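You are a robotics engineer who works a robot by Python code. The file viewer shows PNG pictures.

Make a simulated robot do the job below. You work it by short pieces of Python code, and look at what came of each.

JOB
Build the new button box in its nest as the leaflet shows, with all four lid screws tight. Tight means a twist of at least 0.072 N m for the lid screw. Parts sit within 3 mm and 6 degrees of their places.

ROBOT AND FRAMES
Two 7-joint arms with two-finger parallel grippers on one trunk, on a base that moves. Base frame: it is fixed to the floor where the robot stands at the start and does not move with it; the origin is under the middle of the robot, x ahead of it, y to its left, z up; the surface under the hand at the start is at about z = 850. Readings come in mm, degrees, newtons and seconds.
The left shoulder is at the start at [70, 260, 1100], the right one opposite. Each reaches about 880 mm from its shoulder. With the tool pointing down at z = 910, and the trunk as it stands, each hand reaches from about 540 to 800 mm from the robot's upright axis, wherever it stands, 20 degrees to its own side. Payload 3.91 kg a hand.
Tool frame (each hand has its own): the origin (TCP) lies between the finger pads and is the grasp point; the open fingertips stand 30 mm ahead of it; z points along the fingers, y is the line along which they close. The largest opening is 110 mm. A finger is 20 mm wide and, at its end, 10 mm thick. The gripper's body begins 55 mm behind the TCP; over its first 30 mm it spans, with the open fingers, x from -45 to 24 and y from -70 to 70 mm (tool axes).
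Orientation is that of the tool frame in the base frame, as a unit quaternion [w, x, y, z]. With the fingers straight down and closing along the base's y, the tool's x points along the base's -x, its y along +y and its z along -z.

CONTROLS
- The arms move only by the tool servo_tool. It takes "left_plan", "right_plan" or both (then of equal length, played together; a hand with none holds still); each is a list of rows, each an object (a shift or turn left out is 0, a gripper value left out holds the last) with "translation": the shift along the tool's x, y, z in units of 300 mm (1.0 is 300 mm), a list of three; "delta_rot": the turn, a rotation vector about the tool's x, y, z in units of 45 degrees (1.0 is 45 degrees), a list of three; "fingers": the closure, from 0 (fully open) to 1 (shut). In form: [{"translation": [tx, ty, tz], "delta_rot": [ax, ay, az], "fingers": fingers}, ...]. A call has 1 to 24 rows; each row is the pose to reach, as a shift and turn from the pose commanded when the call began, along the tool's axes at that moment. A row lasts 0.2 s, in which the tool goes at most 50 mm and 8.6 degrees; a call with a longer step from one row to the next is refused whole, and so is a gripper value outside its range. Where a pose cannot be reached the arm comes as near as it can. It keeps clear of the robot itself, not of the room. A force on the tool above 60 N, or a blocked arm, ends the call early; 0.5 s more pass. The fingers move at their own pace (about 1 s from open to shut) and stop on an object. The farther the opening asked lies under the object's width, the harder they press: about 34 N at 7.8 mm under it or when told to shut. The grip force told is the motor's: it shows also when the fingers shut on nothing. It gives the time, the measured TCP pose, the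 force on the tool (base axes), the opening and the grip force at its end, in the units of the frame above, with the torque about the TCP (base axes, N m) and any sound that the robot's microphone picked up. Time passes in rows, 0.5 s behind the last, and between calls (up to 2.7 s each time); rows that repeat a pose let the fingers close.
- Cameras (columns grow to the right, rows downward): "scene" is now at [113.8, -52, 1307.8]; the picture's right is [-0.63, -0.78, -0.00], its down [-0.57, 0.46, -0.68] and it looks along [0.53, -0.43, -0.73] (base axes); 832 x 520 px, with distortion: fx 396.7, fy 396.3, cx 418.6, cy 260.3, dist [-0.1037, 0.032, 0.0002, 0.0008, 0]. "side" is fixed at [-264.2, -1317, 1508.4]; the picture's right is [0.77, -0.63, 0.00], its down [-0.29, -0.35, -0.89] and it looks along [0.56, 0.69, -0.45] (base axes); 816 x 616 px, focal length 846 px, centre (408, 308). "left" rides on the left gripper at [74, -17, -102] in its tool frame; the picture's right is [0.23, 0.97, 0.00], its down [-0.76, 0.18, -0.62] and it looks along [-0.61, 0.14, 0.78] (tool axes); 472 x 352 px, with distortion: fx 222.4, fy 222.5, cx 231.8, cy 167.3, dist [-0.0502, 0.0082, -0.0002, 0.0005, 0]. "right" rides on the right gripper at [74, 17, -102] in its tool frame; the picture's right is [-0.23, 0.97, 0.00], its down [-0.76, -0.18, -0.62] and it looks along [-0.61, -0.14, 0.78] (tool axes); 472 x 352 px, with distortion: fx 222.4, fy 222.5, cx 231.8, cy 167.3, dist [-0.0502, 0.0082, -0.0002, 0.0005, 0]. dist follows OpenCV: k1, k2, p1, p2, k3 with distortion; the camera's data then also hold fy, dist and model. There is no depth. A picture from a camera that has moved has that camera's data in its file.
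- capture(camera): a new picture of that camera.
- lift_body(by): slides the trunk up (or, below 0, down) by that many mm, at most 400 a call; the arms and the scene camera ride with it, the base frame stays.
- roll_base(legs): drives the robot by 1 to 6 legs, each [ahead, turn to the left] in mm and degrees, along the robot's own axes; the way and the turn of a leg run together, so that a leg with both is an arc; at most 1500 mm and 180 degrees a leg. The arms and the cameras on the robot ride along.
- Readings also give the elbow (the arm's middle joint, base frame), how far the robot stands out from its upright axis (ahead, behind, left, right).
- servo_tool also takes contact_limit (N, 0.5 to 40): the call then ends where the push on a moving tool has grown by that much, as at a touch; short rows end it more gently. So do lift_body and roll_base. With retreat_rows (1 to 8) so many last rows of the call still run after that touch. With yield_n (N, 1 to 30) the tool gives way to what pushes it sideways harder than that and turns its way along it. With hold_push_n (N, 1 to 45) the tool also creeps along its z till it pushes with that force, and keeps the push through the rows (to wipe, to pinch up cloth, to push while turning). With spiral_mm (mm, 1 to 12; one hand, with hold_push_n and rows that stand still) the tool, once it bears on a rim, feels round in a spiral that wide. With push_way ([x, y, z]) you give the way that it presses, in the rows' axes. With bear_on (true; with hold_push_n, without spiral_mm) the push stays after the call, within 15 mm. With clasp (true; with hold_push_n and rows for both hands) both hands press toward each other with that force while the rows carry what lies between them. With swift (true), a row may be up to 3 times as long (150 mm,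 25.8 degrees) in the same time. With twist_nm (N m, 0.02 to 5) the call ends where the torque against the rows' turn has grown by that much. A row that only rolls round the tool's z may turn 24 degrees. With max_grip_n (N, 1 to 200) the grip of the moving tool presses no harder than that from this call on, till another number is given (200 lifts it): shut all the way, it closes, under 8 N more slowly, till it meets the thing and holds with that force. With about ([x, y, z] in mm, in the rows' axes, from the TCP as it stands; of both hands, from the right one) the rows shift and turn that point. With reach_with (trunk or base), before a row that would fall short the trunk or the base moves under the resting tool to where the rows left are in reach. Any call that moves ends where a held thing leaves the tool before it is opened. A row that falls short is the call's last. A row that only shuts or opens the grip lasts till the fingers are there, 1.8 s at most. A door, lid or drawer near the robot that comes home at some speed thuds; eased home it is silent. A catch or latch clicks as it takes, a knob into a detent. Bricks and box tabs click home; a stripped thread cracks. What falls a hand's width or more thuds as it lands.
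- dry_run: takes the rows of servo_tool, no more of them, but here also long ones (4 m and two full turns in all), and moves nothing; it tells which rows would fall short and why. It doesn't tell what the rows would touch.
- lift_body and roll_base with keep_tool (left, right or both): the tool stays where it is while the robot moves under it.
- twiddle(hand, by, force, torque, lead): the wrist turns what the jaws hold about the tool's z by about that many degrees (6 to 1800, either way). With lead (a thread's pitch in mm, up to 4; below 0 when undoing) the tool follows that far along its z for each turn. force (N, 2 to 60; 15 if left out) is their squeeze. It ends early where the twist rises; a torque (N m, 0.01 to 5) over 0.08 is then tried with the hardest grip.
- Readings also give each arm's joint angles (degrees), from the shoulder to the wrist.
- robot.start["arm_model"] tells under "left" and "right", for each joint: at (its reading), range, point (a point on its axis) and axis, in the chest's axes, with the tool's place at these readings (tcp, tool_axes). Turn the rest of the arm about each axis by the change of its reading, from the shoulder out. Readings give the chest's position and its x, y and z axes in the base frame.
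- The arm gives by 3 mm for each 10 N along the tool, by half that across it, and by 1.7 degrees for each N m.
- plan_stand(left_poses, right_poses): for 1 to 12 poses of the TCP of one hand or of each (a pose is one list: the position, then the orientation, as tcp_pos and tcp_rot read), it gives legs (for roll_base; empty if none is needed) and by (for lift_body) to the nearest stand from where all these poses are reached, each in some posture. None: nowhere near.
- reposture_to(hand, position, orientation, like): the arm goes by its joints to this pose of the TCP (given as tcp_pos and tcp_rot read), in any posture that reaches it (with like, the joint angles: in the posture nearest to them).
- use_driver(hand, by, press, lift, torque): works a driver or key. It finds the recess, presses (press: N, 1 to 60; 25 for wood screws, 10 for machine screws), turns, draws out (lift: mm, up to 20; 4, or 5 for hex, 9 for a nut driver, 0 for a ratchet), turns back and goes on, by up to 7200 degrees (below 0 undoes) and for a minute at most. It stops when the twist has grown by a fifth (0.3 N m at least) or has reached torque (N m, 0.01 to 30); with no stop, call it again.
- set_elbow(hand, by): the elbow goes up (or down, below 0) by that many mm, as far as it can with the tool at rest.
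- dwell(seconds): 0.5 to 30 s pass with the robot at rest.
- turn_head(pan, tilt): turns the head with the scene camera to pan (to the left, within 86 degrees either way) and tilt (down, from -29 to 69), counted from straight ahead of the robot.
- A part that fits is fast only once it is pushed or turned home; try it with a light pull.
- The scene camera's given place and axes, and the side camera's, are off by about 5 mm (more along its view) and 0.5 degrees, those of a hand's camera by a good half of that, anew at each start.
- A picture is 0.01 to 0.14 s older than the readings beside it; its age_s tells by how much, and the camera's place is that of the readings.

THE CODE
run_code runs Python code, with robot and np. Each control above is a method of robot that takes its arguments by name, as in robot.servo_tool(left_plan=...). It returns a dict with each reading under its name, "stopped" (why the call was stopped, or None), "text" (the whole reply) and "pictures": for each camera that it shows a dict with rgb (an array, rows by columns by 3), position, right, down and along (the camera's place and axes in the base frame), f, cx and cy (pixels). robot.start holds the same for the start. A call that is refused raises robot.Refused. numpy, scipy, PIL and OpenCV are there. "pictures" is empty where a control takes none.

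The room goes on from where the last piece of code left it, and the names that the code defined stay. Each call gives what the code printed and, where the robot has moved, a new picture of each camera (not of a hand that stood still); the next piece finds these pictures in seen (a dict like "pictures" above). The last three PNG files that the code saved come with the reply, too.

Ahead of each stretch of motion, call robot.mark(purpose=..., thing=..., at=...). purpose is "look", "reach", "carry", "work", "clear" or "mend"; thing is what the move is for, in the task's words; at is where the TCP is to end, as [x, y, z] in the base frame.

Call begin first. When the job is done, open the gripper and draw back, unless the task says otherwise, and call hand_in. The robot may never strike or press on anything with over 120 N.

Request:
begin()

```text
The code runs in /workdir/runs/start0.
t: 0.0
left_tcp_pos: [313.6, -49.0, 1144.0]
left_tcp_rot: [-0.001, 0.0, 1.0, 0.0]
left_contact_force: [-0.5, 0.0, 0.4]
left_torque: [-0.03, 0.03, -0.03]
left_gripper_width: 109.9
left_finger_force: 0.1
left_joint angles: [142.4, -3.3, -85.0, 103.1, -74.2, 50.6, -153.6]
left_elbow: [298.4, 206.4, 1398.6]
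right_tcp_pos: [350.0, -527.4, 1190.6]
right_tcp_rot: [0.001, 0.0, 1.0, 0.001]
right_contact_force: [-0.4, 0.6, 0.4]
right_torque: [0.0, 0.01, 0.02]
right_gripper_width: 109.9
right_finger_force: 0.0
right_joint angles: [-0.4, 146.7, 1.9, 96.1, -82.0, 56.3, 101.6]
right_elbow: [102.6, -466.3, 1417.1]
trunk travel left (down, up): [-610.0, 330.0]
robot x, y, heading: [1.0, -0.3, 0.1]
stands out: [395.0, 284.0, 323.0, 598.0]
chest position: [0.3, -0.0, 1100.0]
chest axes: [[1.0, 0.0, -0.0001], [0.0, 1.0, 0.0002], [0.0001, -0.0002, 1.0]]
head pan, tilt: [-39.1, 47.1]
at 0 s; pictures: scene, right, left, side
```

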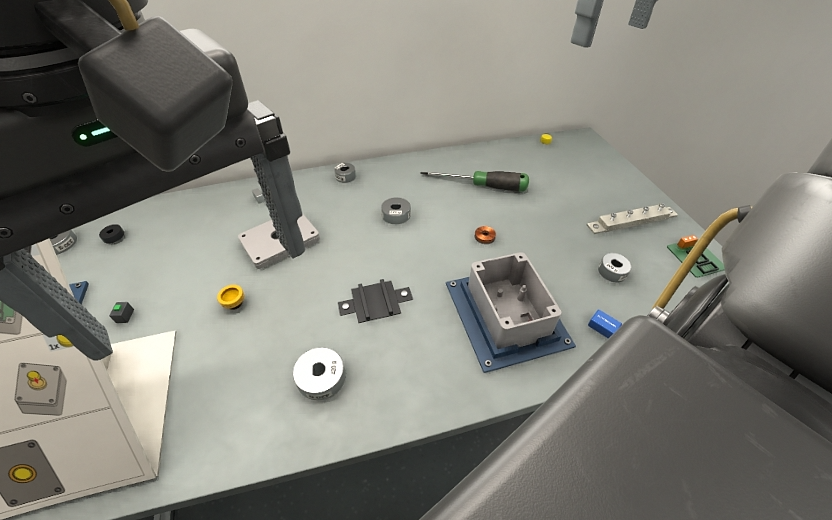

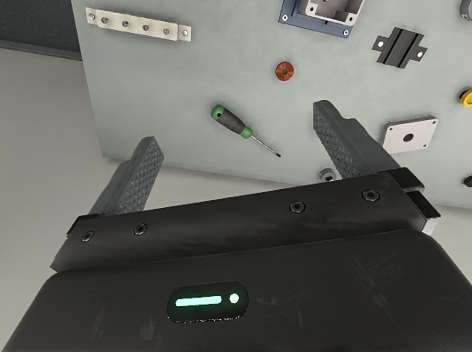

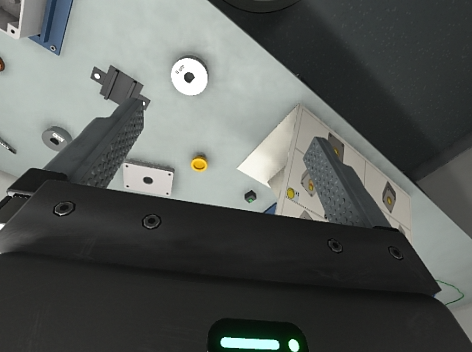

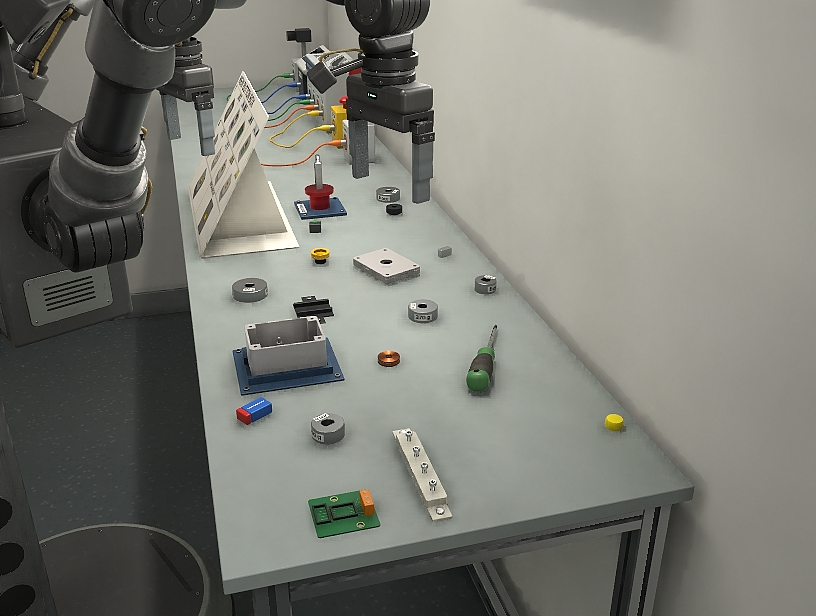

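```python
import numpy as np, cv2, json
from PIL import Image
print(robot.start.keys())
for k,v in robot.start.items():
    if k not in('pictures','text'): print(k, v)
for c,p in robot.start['pictures'].items():
    print(c,{k:(v if k!='rgb' else v.shape) for k,v in p.items()})
print([m for m in dir(robot) if not m.startswith('_')])
def save(p,name,box=None,s=2):
    im=Image.fromarray(np.asarray(p['rgb'] if isinstance(p,dict) else p).astype(np.uint8))
    if box: im=im.crop(box)
    im=im.resize((int(im.width*s),int(im.height*s)),Image.BICUBIC)
    im.save(name)
P0=robot.start['pictures']
save(P0['scene'],'a.png',s=2)
save(P0['side'],'b.png',s=2)
```

```text
dict_keys(['stopped', 'text', 't', 'left_tcp_pos', 'left_tcp_rot', 'left_contact_force', 'left_torque', 'left_gripper_width', 'left_finger_force', 'left_joint angles', 'left_elbow', 'right_tcp_pos', 'right_tcp_rot', 'right_contact_force', 'right_torque', 'right_gripper_width', 'right_finger_force', 'right_joint angles', 'right_elbow', 'trunk travel left (down, up)', 'robot x, y, heading', 'stands out', 'chest position', 'chest axes', 'head pan, tilt', 'pictures', 'arm_model'])
stopped None
t 0.0
left_tcp_pos [313.6, -49.0, 1144.0]
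left_tcp_rot [-0.001, 0.0, 1.0, 0.0]
left_contact_force [-0.5, 0.0, 0.4]
left_torque [-0.03, 0.03, -0.03]
left_gripper_width 109.9
left_finger_force 0.1
left_joint angles [142.4, -3.3, -85.0, 103.1, -74.2, 50.6, -153.6]
left_elbow [298.4, 206.4, 1398.6]
right_tcp_pos [350.0, -527.4, 1190.6]
right_tcp_rot [0.001, 0.0, 1.0, 0.001]
right_contact_force [-0.4, 0.6, 0.4]
right_torque [0.0, 0.01, 0.02]
right_gripper_width 109.9
right_finger_force 0.0
right_joint angles [-0.4, 146.7, 1.9, 96.1, -82.0, 56.3, 101.6]
right_elbow [102.6, -466.3, 1417.1]
trunk travel left (down, up) [-610.0, 330.0]
robot x, y, heading [1.0, -0.3, 0.1]
stands out [395.0, 284.0, 323.0, 598.0]
chest position [0.3, -0.0, 1100.0]
chest axes [[1.0, 0.0, -0.0001], [0.0, 1.0, 0.0002], [0.0001, -0.0002, 1.0]]
head pan, tilt [-39.1, 47.1]
arm_model {'left': {'at': [142.44, -3.34, -85.03, 103.13, -74.2, 50.55, -153.56], 'range': [[-66.0, 170.0], [-23.0, 147.0], [-147.0, 147.0], [2.0, 144.0], [-84.0, 84.0], [-115.0, 115.0], [-172.0, 172.0]], 'point': [[69.9, 188.0, 0.0], [69.9, 260.4, 0.0], [139.0, 253.8, 89.9], [296.9, 207.6, 299.7], [258.9, -22.9, 283.6], [312.6, -49.5, 234.3], [312.6, -49.5, 179.3]], 'axis': [[0.0, -1.0, 0.0002], [-0.7928, 0.0001, 0.6095], [-0.6085, 0.058, -0.7915], [0.7867, -0.0867, -0.6112], [-0.5689, 0.2824, -0.7724], [0.4447, 0.8957, -0.0001], [-0.0002, 0.0002, 1.0]], 'slides': [False, False, False, False, False, False, False], 'tcp': [312.6, -49.5, 44.3], 'tool_axes': [[-1.0, -0.0006, -0.0002], [-0.0006, 1.0, -0.0002], [0.0002, -0.0002, -1.0]]}, 'right': {'at': [-0.36, 146.68, 1.89, 96.1, -82.02, 56.32, 101.58], 'range': [[-66.0, 170.0], [-23.0, 147.0], [-147.0, 147.0], [2.0, 144.0], [-84.0, 84.0], [-115.0, 115.0], [-172.0, 172.0]], 'point': [[69.9, -187.5, 0.1], [69.9, -259.9, 0.1], [70.5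, -322.2, 95.0], [102.8, -466.9, 316.7], [336.8, -463.8, 324.7], [349.8, -527.0, 281.7], [349.8, -527.0, 226.7]], 'axis': [[0.0, -1.0, 0.0002], [-1.0, 0.0, 0.0061], [0.0051, -0.5492, 0.8357], [-0.0295, 0.8353, 0.5491], [0.1113, -0.5431, 0.8322], [0.9796, 0.2008, 0.0], [0.0001, -0.0002, -1.0]], 'slides': [False, False, False, False, False, False, False], 'tcp': [349.8, -527.0, 91.7], 'tool_axes': [[-1.0, -0.0001, -0.0001], [-0.0001, 1.0, -0.0002], [0.0001, -0.0002, -1.0]]}}
scene {'position': array([ 113.8,  -52. , 1307.8]), 'right': array([-6.305e-01, -7.762e-01, -1.000e-04]), 'down': array([-0.5686,  0.4619, -0.6806]), 'along': array([ 0.5284, -0.429 , -0.7326]), 'f': 396.7, 'cx': 418.6, 'cy': 260.3, 'fy': 396.3, 'dist': array([-0.1037,  0.032 ,  0.0002,  0.0008,  0.    ]), 'model': 'radial', 'age_s': 0.043, 'rgb': (520, 832, 3)}
right {'position': array([ 275.7, -510.7, 1295. ]), 'right': array([ 2.271e-01,  9.739e-01, -4.000e-04]), 'down': array([ 0.7629, -0.1776,  0.6215]), 'along': array([ 0.6053, -0.1415, -0.7834]), 'f': 222.4, 'cx': 231.8, 'cy': 167.3, 'fy': 222.5, 'dist': array([-0.0502,  0.0082, -0.0002,  0.0005,  0.    ]), 'model': 'radial', 'age_s': 0.05, 'rgb': (352, 472, 3)}
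left {'position': array([ 238.5,  -67.2, 1247.1]), 'right': array([-2.296e-01,  9.733e-01,  4.000e-04]), 'down': array([0.7612, 0.1792, 0.6232]), 'along': array([ 0.6065,  0.1435, -0.782 ]), 'f': 222.4, 'cx': 231.8, 'cy': 167.3, 'fy': 222.5, 'dist': array([-0.0502,  0.0082, -0.0002,  0.0005,  0.    ]), 'model': 'radial', 'age_s': 0.04, 'rgb': (352, 472, 3)}
side {'position': array([ -264.2, -1317. ,  1508.4]), 'right': array([ 0.7745, -0.6326,  0.    ]), 'down': array([-0.2858, -0.3499, -0.8921]), 'along': array([ 0.5643,  0.691 , -0.4518]), 'f': 846.2, 'cx': 408.0, 'cy': 308.0, 'age_s': 0.019, 'rgb': (616, 816, 3)}
['Refused', 'start']
at 0 s; pictures: a.png, b.png
```

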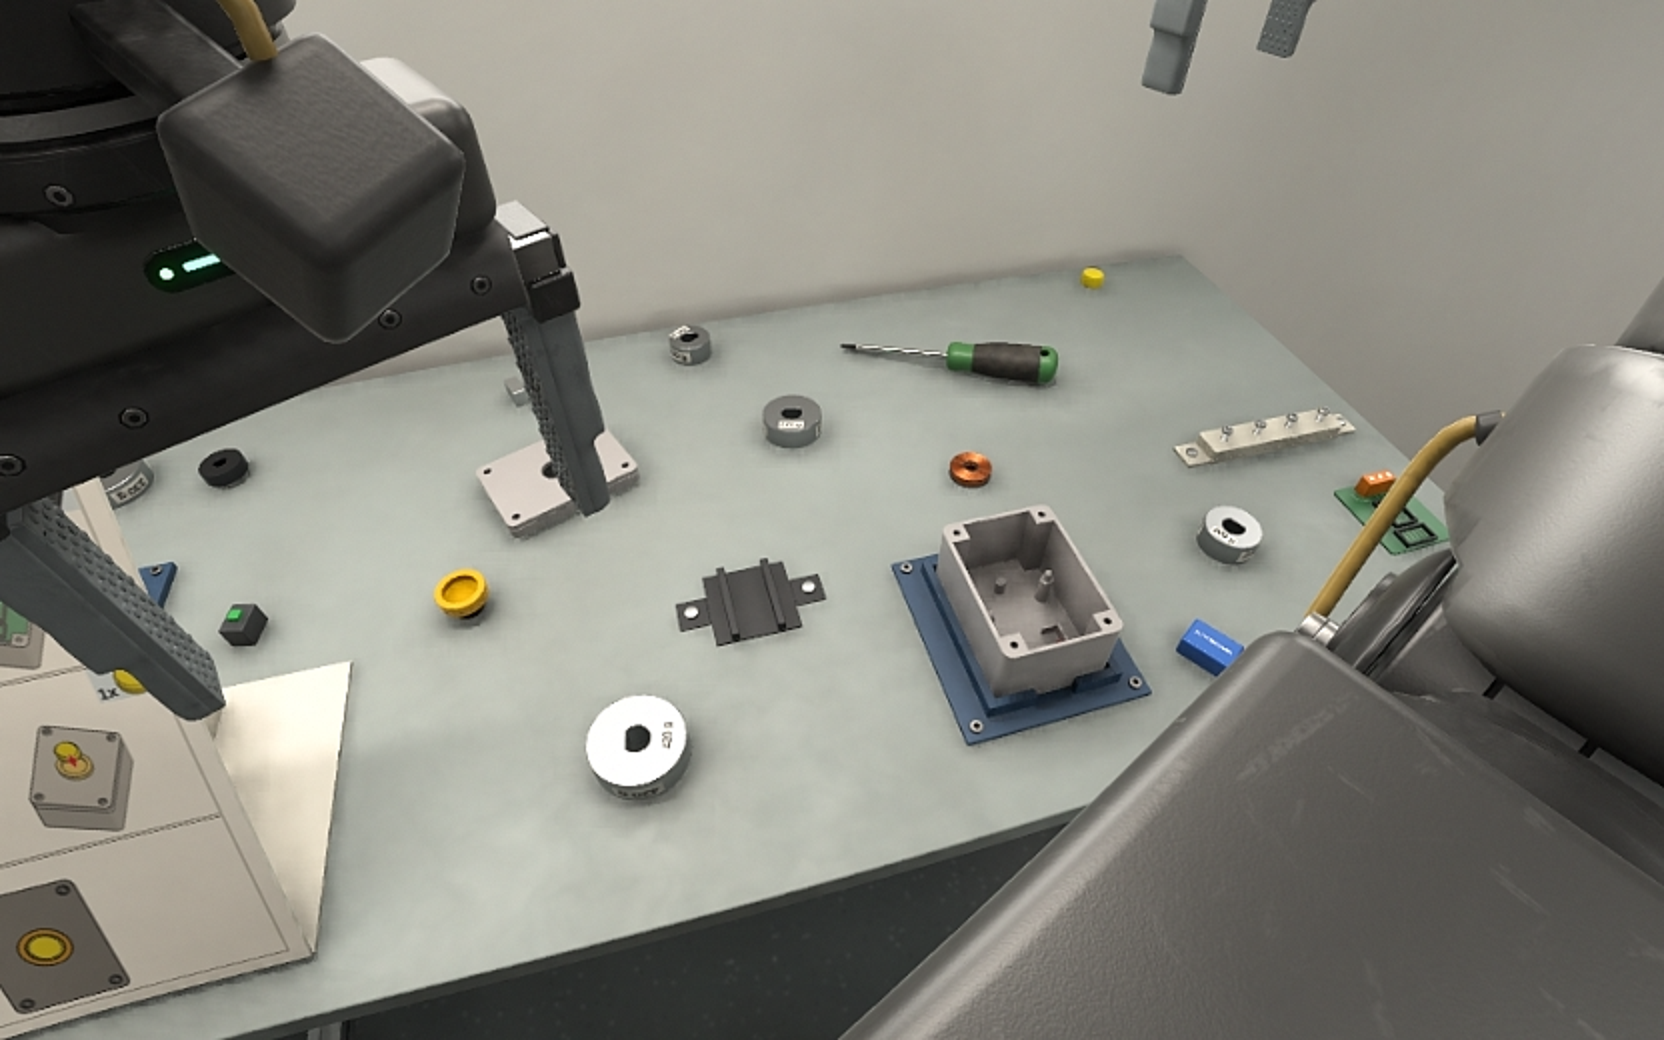

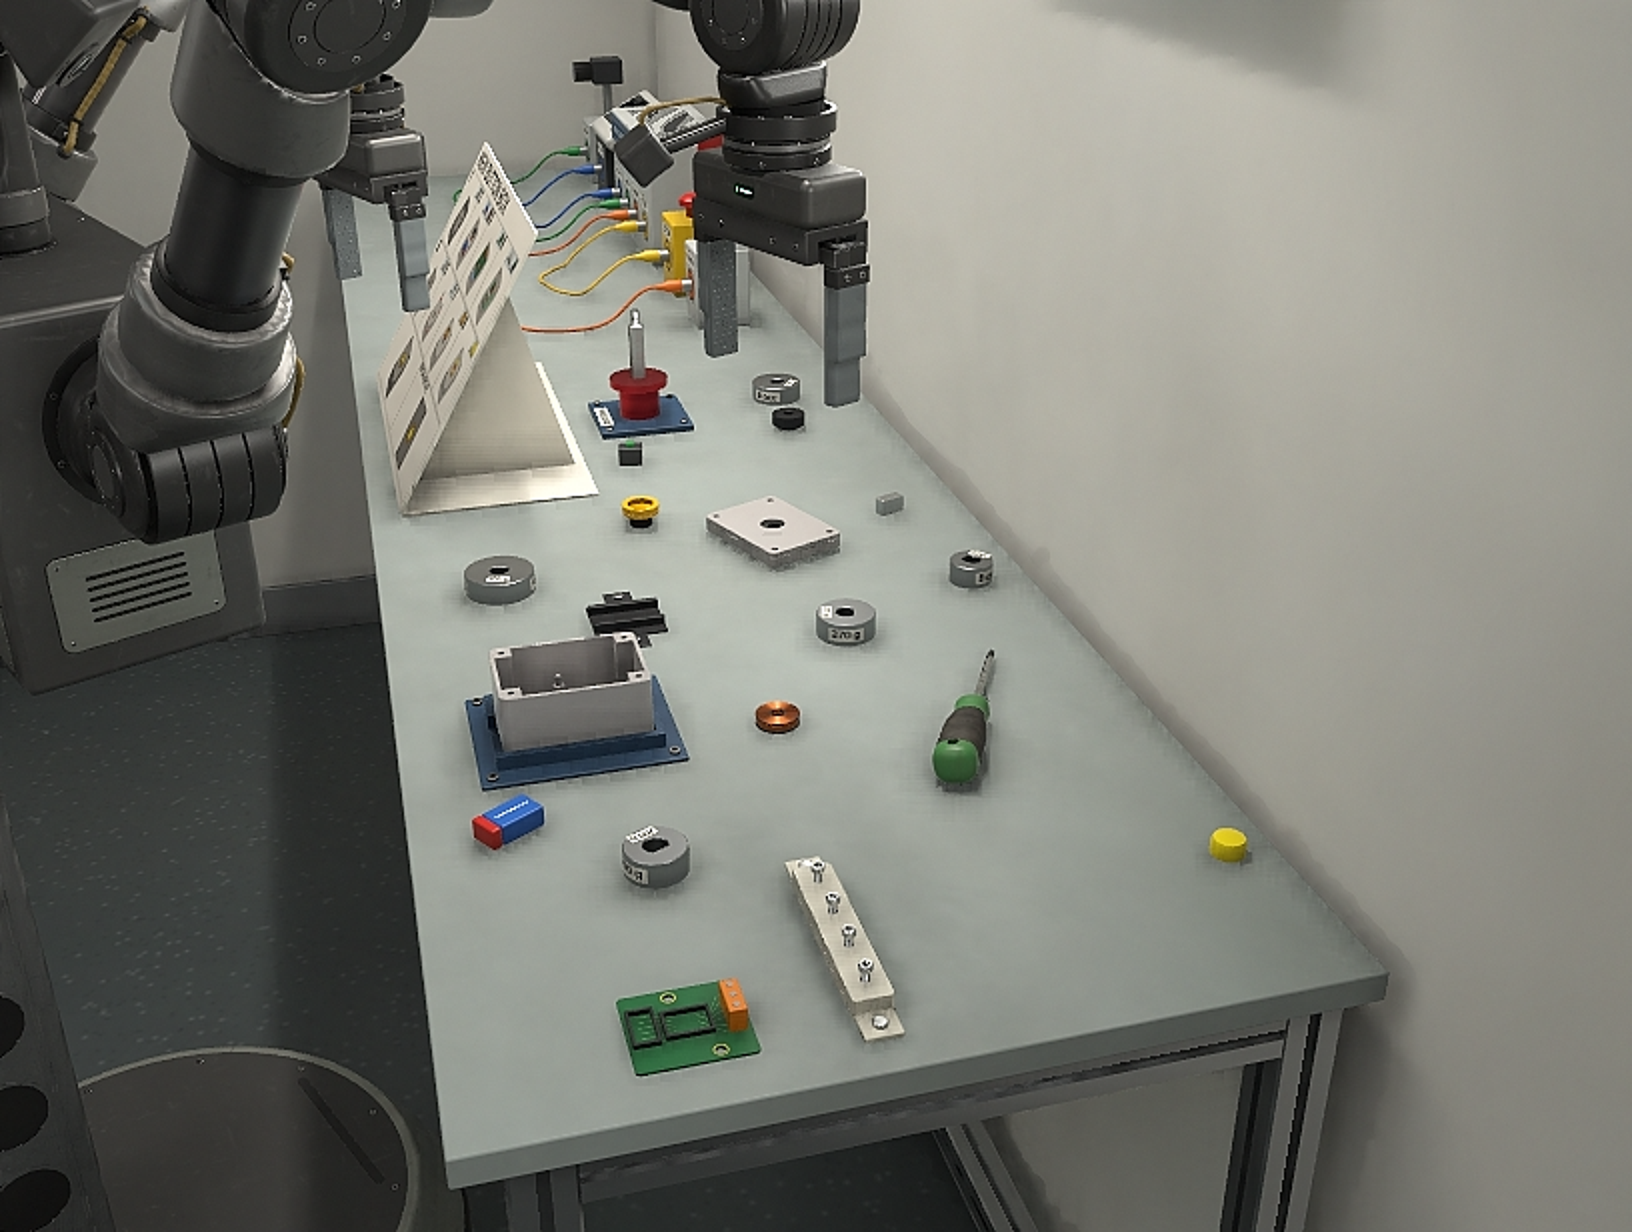

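```python
from scipy.spatial.transform import Rotation as Rot, Slerp
np.set_printoptions(precision=2,suppress=True,linewidth=160)
def Kd(p):
    K=np.array([[p['f'],0,p['cx']],[0,p.get('fy',p['f']),p['cy']],[0,0,1.]])
    d=np.array(p.get('dist',np.zeros(5)),float)
    return K,d
def Rc(p):
    M=np.stack([p['right'],p['down'],p['along']],1).astype(float)
    u,_,vt=np.linalg.svd(M); return u@vt
def ray(p,u,v):
    K,d=Kd(p)
    xy=cv2.undistortPointsIter(np.array([[[u,v]]],float),K,d,None,None,(cv2.TERM_CRITERIA_COUNT|cv2.TERM_CRITERIA_EPS,50,1e-9))[0,0]
    r=Rc(p)@np.array([xy[0],xy[1],1.]); return np.array(p['position'],float),r/np.linalg.norm(r)
def onz(p,u,v,z):
    o,r=ray(p,u,v); return o+r*(z-o[2])/r[2]
def proj(p,X):
    X=np.atleast_2d(np.array(X,float)); K,d=Kd(p)
    Y=(X-p['position'])@Rc(p)
    uv,_=cv2.projectPoints(Y.reshape(-1,1,3),np.zeros(3),np.zeros(3),K,d)
    return uv.reshape(-1,2).squeeze()
def tri(obs):
    A=np.zeros((3,3));b=np.zeros(3);L=[]
    for p,u,v in obs:
        o,r=ray(p,u,v);M=np.eye(3)-np.outer(r,r);A+=M;b+=M@o;L.append((o,M))
    X=np.linalg.solve(A,b)
    return X,np.array([np.linalg.norm(M@(X-o)) for o,M in L])
S=P0['scene'];D=P0['side']
pairs={'tablecorner':((1181,255),(1388,973)),'yellowcap':((1093,274),(1228,838)),'coil':((970,466),(778,712)),'lidhole':((552,470),(772,523)),
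'bezel':((461,587),(641,505)),'greenblk':((236,613),(631,443)),'drvtip':((841,346),(992,651)),'screw1':((1227,430),(817,866)),'screw4':((1323,411),(866,964)),
'box_a':((956,532),(622,637)),'box_b':((1041,514),(637,676)),'box_c':((1107,621),(511,692)),'box_d':((1015,644),(502,652)),'black':((222,463),(788,413)),'leafcorner':((314,957),(403,513)),'leafbase':((352,662),(598,492)),'grey':((517,387),(889,498)),
'nest_a':((976,725),(477,701)),'nest_b':((1135,682),(492,776)),'pcbterm':((1376,479),(733,993))}
for k,(a,b) in pairs.items():
    print(k,*tri([(S,a[0]/2-.25,a[1]/2-.25),(D,b[0]/2-.25,b[1]/2-.25)]))
print(onz(D,448/2,1163/2,850),onz(D,340/2,270/2,850))
```

```text
tablecorner [ 518.83 -904.24  854.29] [0.1 0.1]
yellowcap [ 543.33 -762.24  866.5 ] [0.02 0.02]
coil [ 415.81 -436.72  862.94] [1.4 1.4]
lidhole [ 622.72 -164.21  869.31] [1.07 1.07]
bezel [546.93 -58.6  873.58] [0.66 0.66]
greenblk [628.64  81.8  874.36] [1.34 1.34]
drvtip [ 616.63 -464.28  859.89] [0.37 0.37]
screw1 [ 298.1  -627.64  878.81] [1.18 1.18]
screw4 [ 257.51 -722.06  878.85] [1.62 1.62]
box_a [ 342.15 -339.57  912.49] [1.06 1.06]
box_b [ 316.94 -397.53  912.22] [1.05 1.05]
box_c [ 231.87 -360.77  912.26] [2.64 2.64]
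box_d [ 257.04 -303.84  912.48] [2.86 2.86]
black [820.22  60.73 869.37] [0.94 0.94]
leafcorner [374.55 104.08 855.61] [4.88 4.88]
leafbase [551.43  27.97 856.28] [2.52 2.52]
grey [ 748.98 -186.92  868.47] [0.97 0.97]
nest_a [ 248.82 -272.26  860.03] [2.14 2.14]
nest_b [ 203.33 -375.49  860.55] [2.25 2.25]
pcbterm [ 186.95 -685.64  870.76] [2.02 2.02]
[   5.81 -680.59  850.  ] [725.38 981.31 850.  ]
at 0 s; pictures: none, as the robot has not moved
```

```python
robot.mark(purpose="look",thing="leaflet",at=[313.6,-49,1144])
r=robot.turn_head(pan=28,tilt=40)
print(r['text'])
p=robot.capture(camera='scene')['pictures']['scene']
L1=p
print({k:v for k,v in p.items() if k!='rgb'})
save(p,'a.png',s=2)
```

```text
t: 1.8
left_tcp_pos: [313.6, -49.1, 1144.0]
left_tcp_rot: [-0.001, 0.0, 1.0, 0.0]
left_contact_force: [-0.1, -0.2, -0.3]
left_torque: [-0.03, 0.0, 0.03]
left_gripper_width: 109.9
left_finger_force: 0.1
left_joint angles: [142.4, -3.3, -85.0, 103.1, -74.2, 50.6, -153.6]
left_elbow: [298.4, 206.4, 1398.6]
right_tcp_pos: [350.0, -527.4, 1190.6]
right_tcp_rot: [0.001, 0.0, 1.0, 0.001]
right_contact_force: [0.2, 0.6, 0.6]
right_torque: [0.03, 0.01, -0.01]
right_gripper_width: 109.9
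right_finger_force: 0.1
right_joint angles: [-0.4, 146.7, 1.9, 96.1, -82.0, 56.3, 101.6]
right_elbow: [102.6, -466.3, 1417.1]
trunk travel left (down, up): [-610.0, 330.0]
robot x, y, heading: [1.0, -0.3, 0.1]
stands out: [395.0, 284.0, 323.0, 598.0]
chest position: [0.3, -0.0, 1100.0]
chest axes: [[1.0, 0.0, -0.0001], [0.0, 1.0, 0.0002], [0.0001, -0.0002, 1.0]]
head pan, tilt: [27.9, 40.1]
{'position': array([ 127.7,   40.8, 1318.2]), 'right': array([ 0.47, -0.88, -0.  ]), 'down': array([-0.57, -0.3 , -0.77]), 'along': array([ 0.68,  0.36, -0.64]), 'f': 396.7, 'cx': 418.6, 'cy': 260.3, 'fy': 396.3, 'dist': array([-0.1 ,  0.03,  0.  ,  0.  ,  0.  ]), 'model': 'radial', 'age_s': 0.05}
at 2 s; pictures: scene, side, a.png
```

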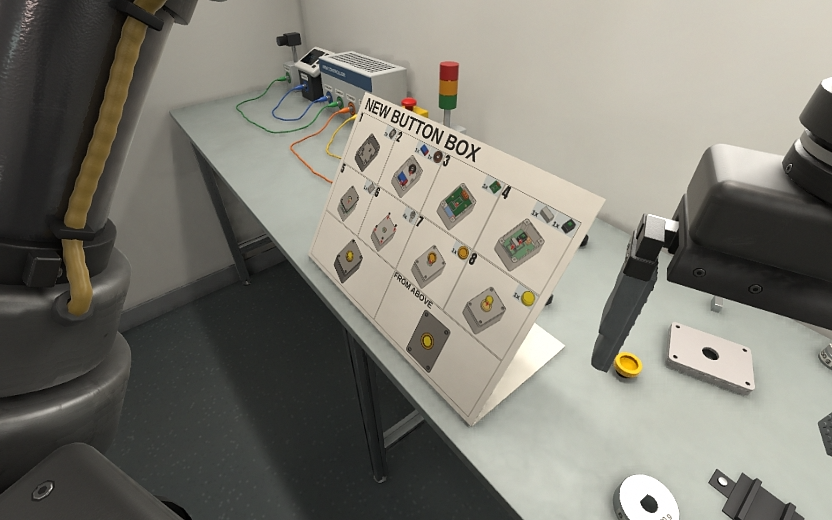

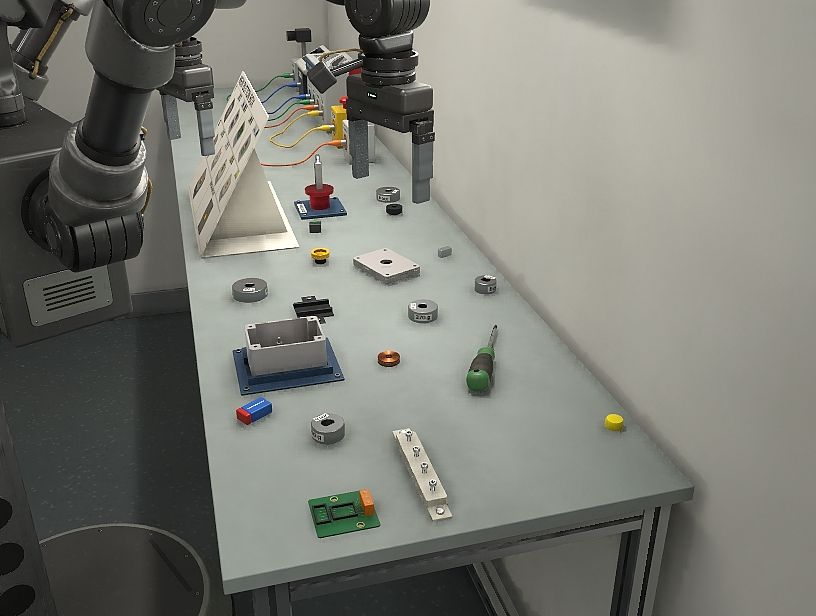

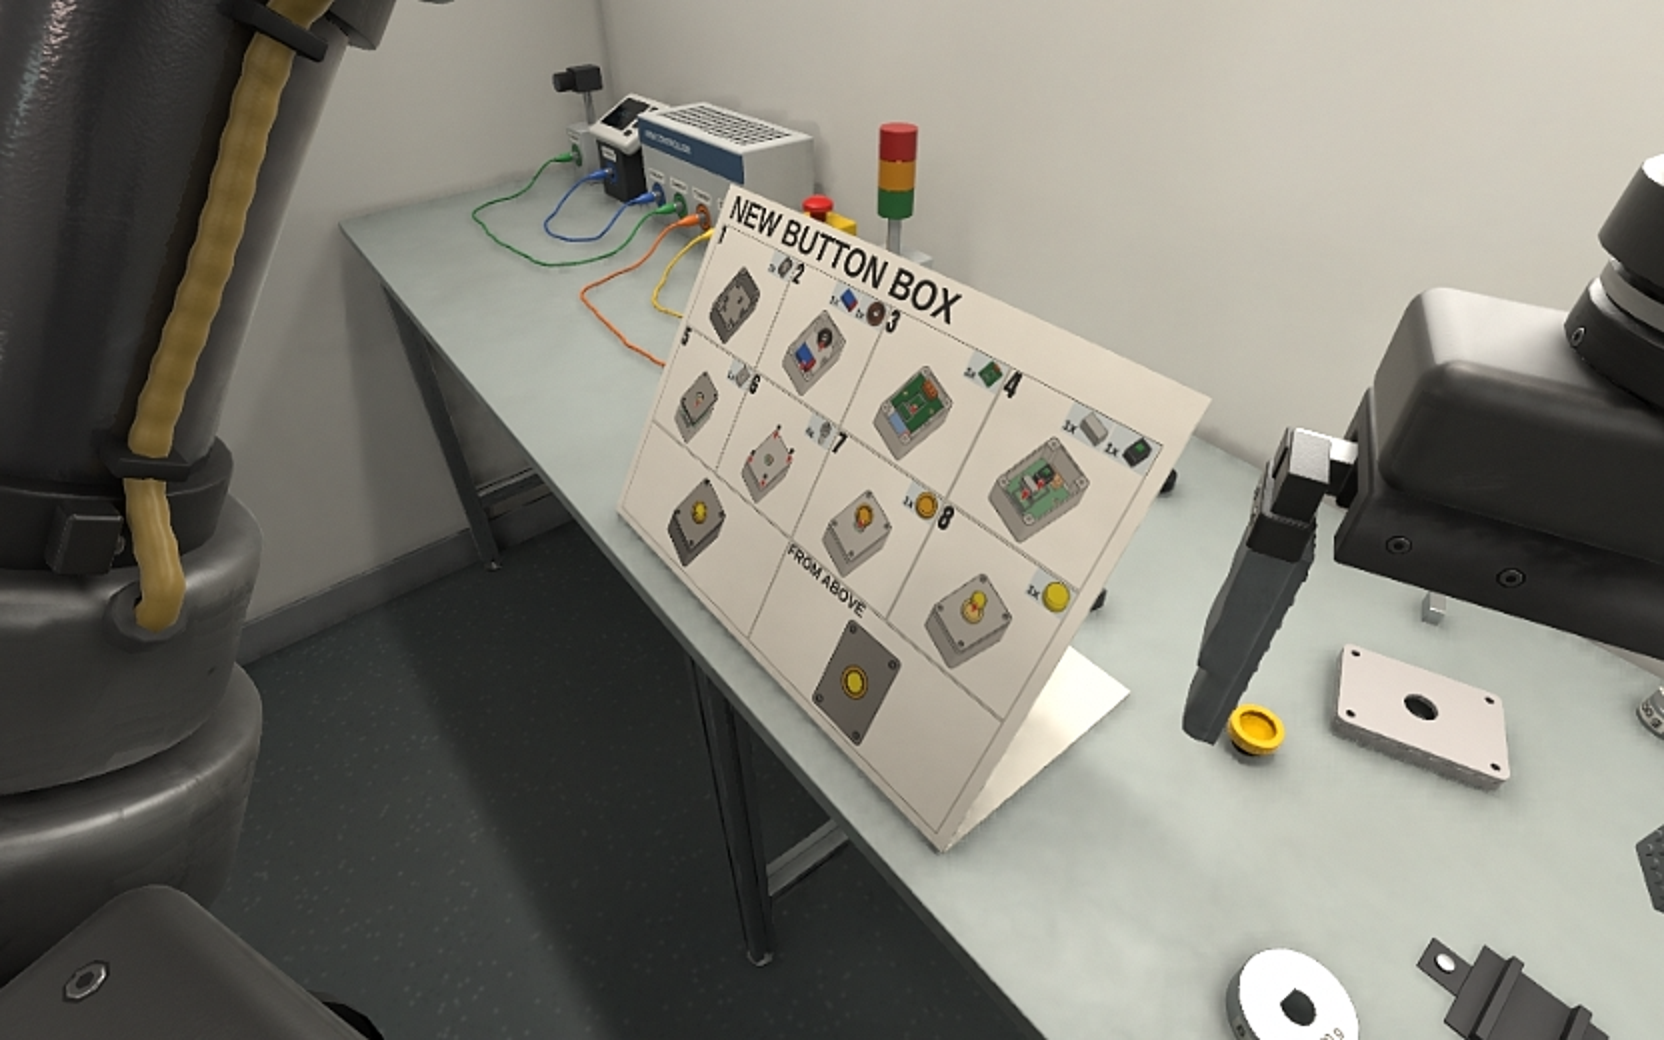

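```python
def cap(c,n=1):
    ps=[robot.capture(camera=c)['pictures'][c] for i in range(n)]
    p=dict(ps[-1]); p['rgb']=np.mean([np.asarray(q['rgb'],float) for q in ps],0).round().clip(0,255).astype(np.uint8)
    if n>1: print('frame diff',np.abs(ps[0]['rgb'].astype(float)-ps[-1]['rgb']).mean())
    return p
L1=cap('scene',4)
def und(p,uv):
    K,d=Kd(p); return cv2.undistortPoints(np.array(uv,float).reshape(-1,1,2),K,d).reshape(-1,2)
def rectify(p,corners,W,H):
    K,d=Kd(p)
    n=und(p,corners)
    Hm=cv2.getPerspectiveTransform(np.float32([[0,0],[W,0],[W,H],[0,H]]),n.astype(np.float32))
    g=np.stack(np.meshgrid(np.arange(W),np.arange(H)),-1).reshape(-1,1,2).astype(float)
    q=cv2.perspectiveTransform(g,Hm).reshape(-1,2)
    uv=distort(p,q).reshape(H,W,2).astype(np.float32)
    return cv2.remap(np.asarray(p['rgb']),uv[...,0],uv[...,1],cv2.INTER_LANCZOS4)
def distort(p,q):
    K,d=Kd(p);x,y=q[...,0],q[...,1];r2=x*x+y*y;k=1+d[0]*r2+d[1]*r2*r2+d[4]*r2**3
    xd=x*k+2*d[2]*x*y+d[3]*(r2+2*x*x);yd=y*k+d[2]*(r2+2*y*y)+2*d[3]*x*y
    return np.stack([K[0,0]*xd+K[0,2],K[1,1]*yd+K[1,2]],-1)
im=rectify(L1,np.array([[731,184],[1211,400],[943,852],[617,513]])/2,1800,1300)
Image.fromarray(im).save('a.png')
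save(L1,'b.png',(340,110,600,290),7)
print(robot.capture(camera='scene')['text'])
```

```text
frame diff 0.8302106447238659
taken
at 2 s; pictures: a.png, b.png
```

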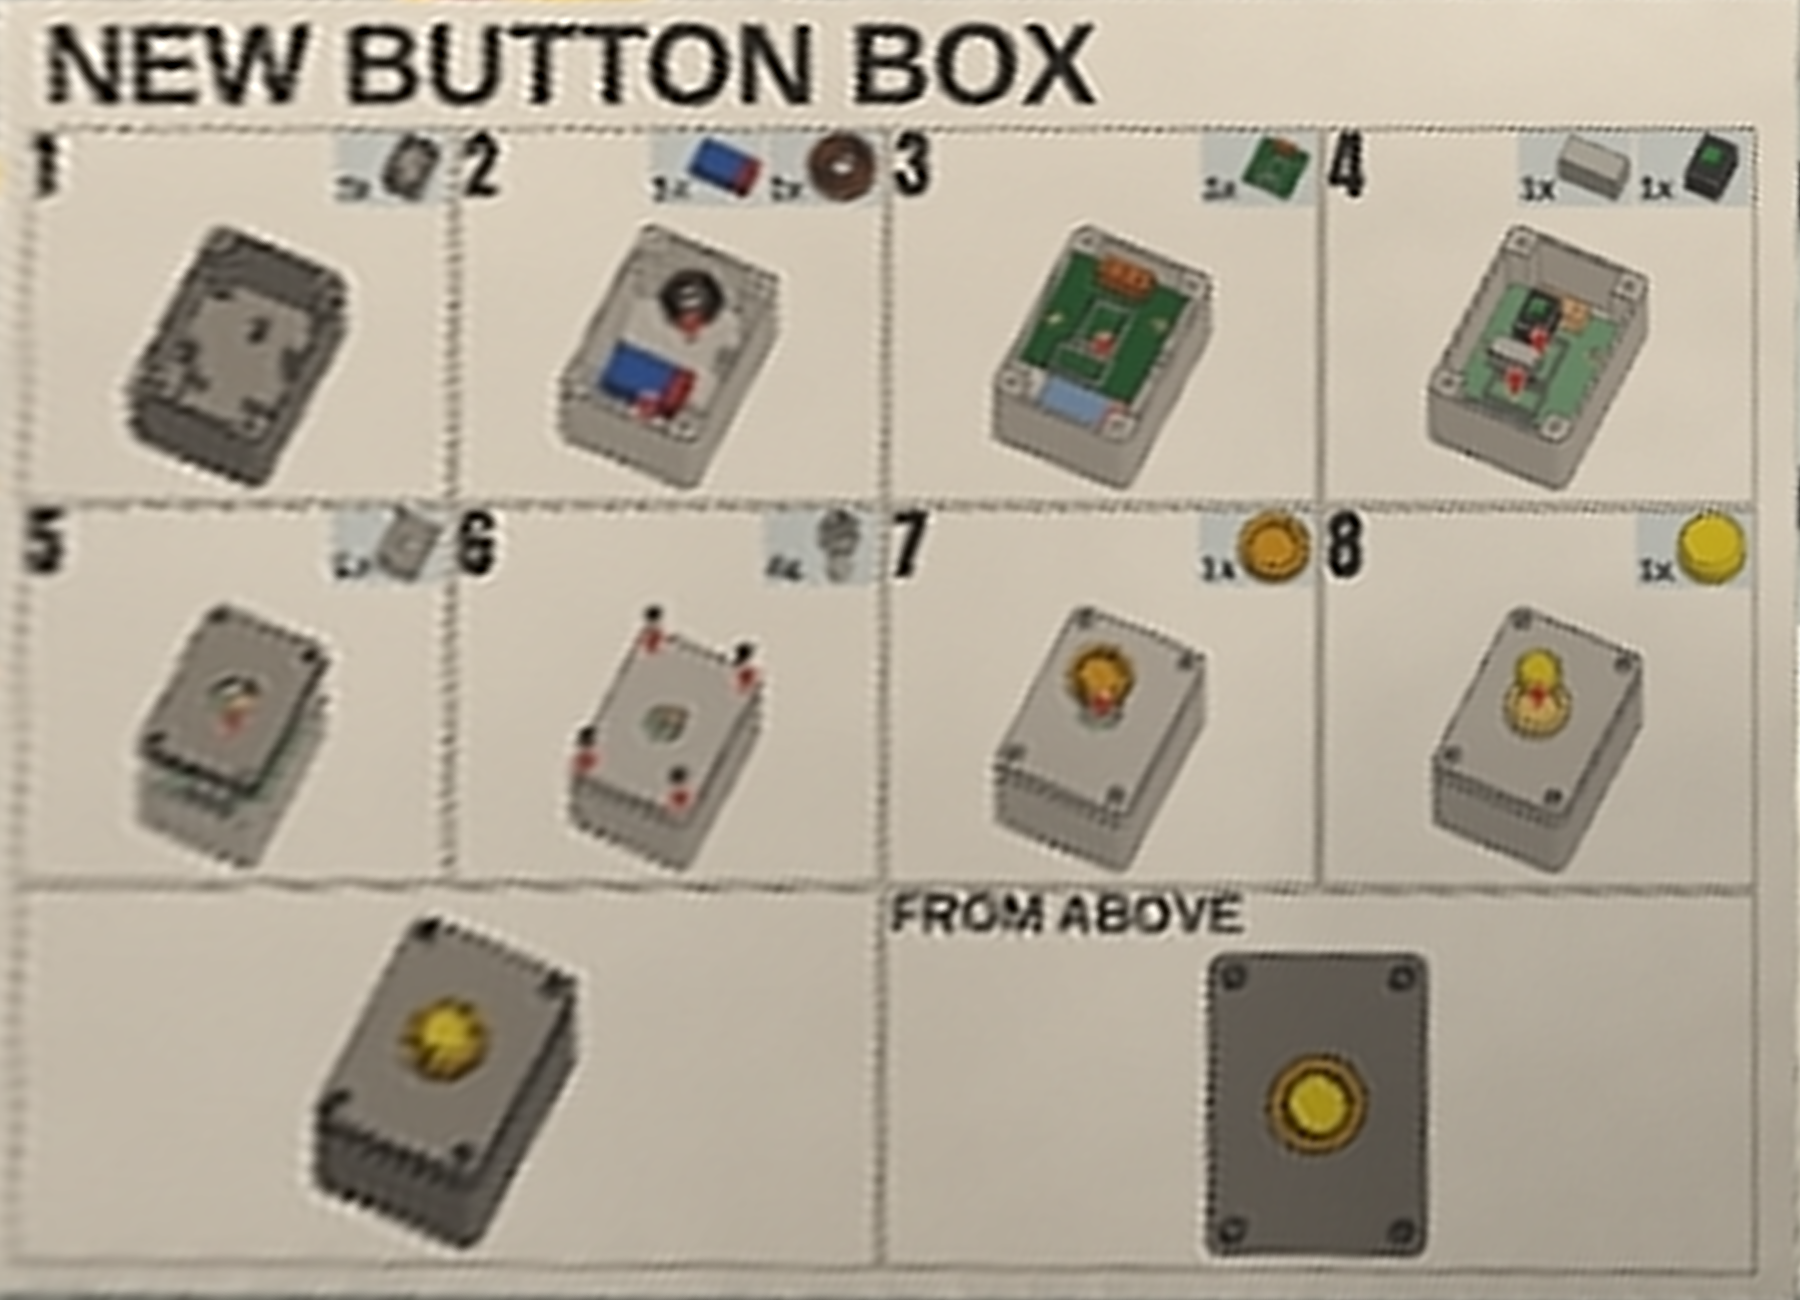

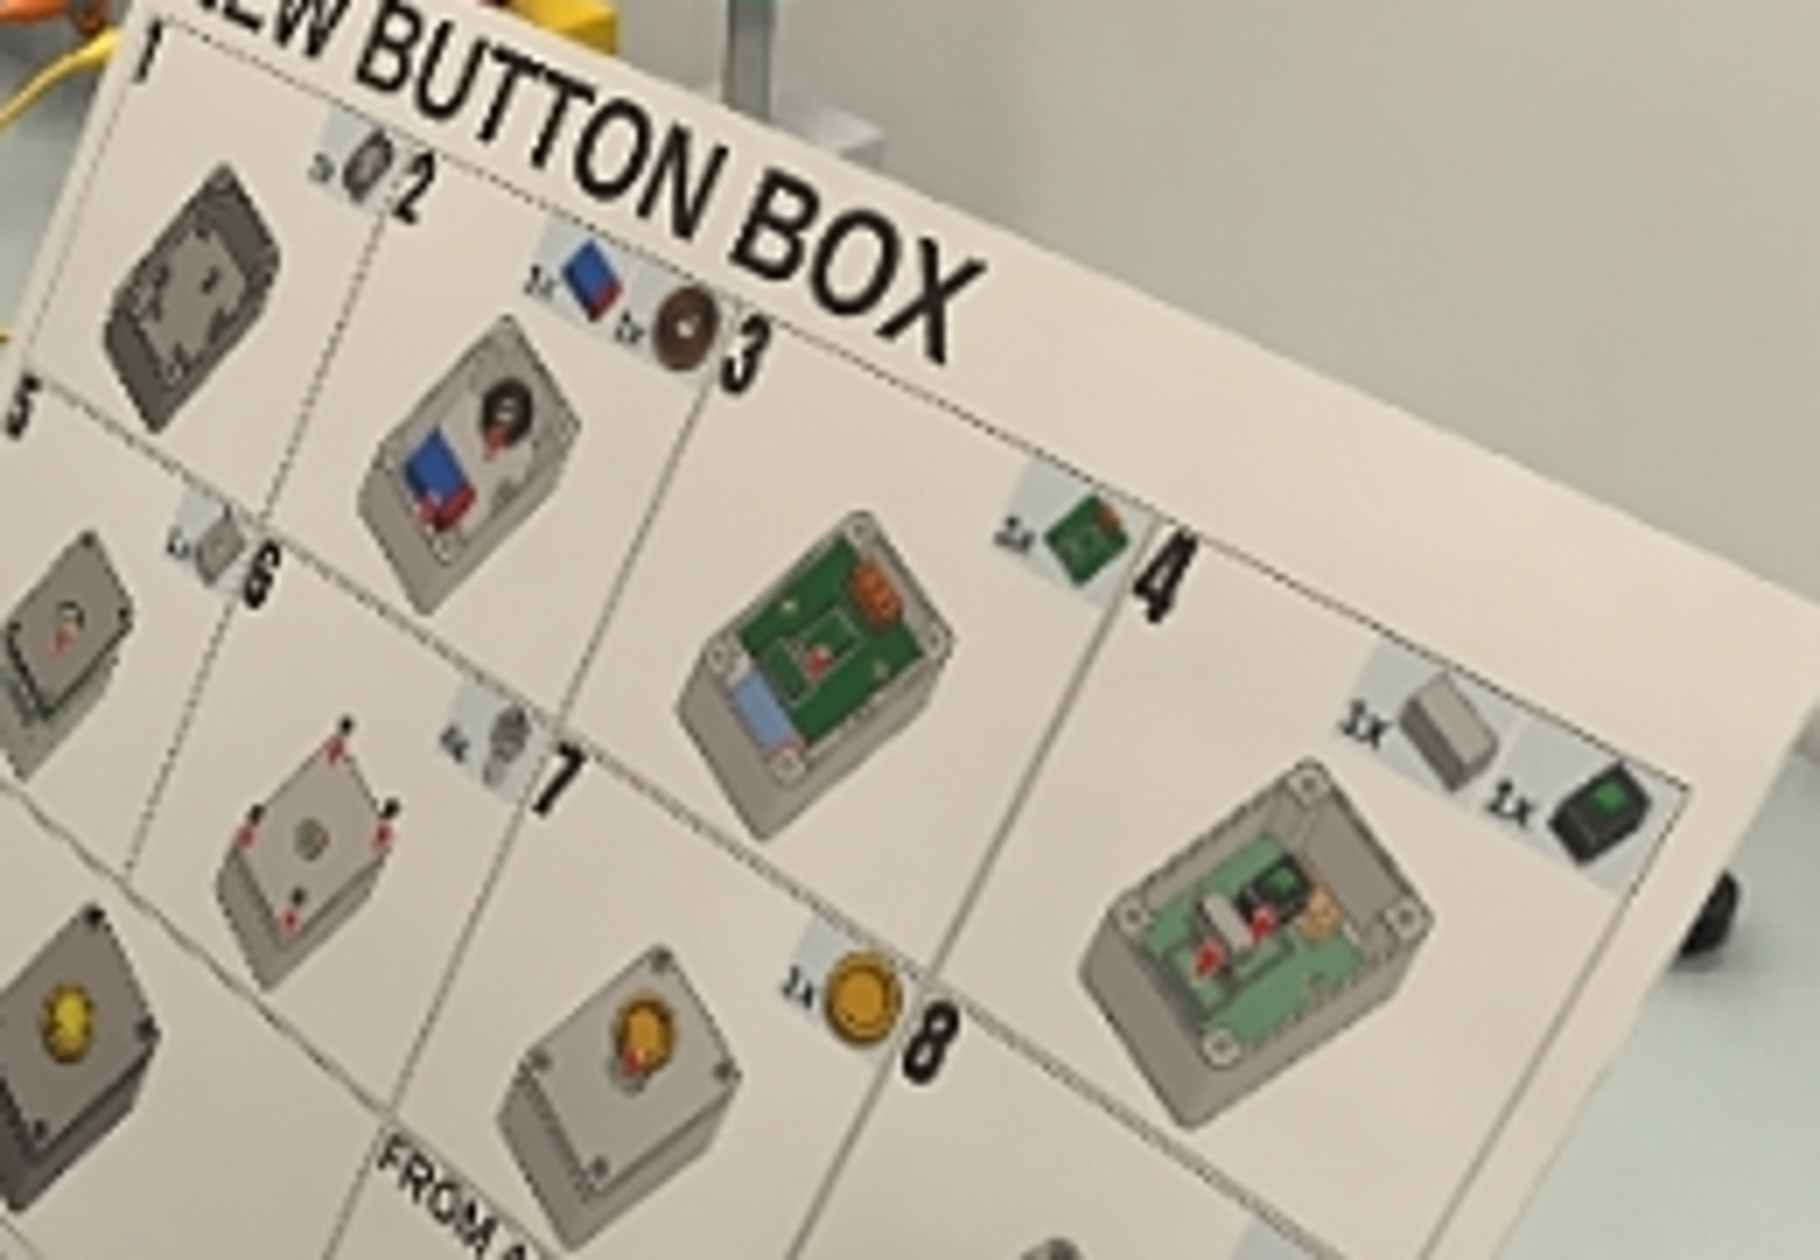

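```python
D=cap('side',6)
def tiles(items,name,size=400,cols=4):
    n=len(items);rows=(n+cols-1)//cols
    out=Image.new('RGB',(cols*size,rows*size))
    for i,(p,u,v,h) in enumerate(items):
        s=size/(2*h)
        M=np.array([[1/s,0,u-h+0.5/s],[0,1/s,v-h+0.5/s]])
        t=cv2.warpAffine(np.asarray(p['rgb']),M,(size,size),flags=cv2.INTER_LANCZOS4|cv2.WARP_INVERSE_MAP)
        out.paste(Image.fromarray(t),((i%cols)*size,(i//cols)*size))
    out.save(name)
tiles([(S,512,308,65),(D,288,355,60),(D,344,513,42),(D,422,474,50)],'a.png',800,2)
tiles([(S,485,234,18),(D,388,358,18),(S,111,234,18),(D,394,209,18),(S,230,298,18),(D,320,256,18),(S,121,312,18),(D,315,226,18),(L1,717,304,18),(D,444,251,18),(D,614,422,18),(D,254,410,22),(S,375,300,42),(D,313,308,26),(S,475,180,60),(D,483,360,40)],'b.png',400,4)
```

```text
frame diff 0.811738047491724
at 2 s; pictures: a.png, b.png
```

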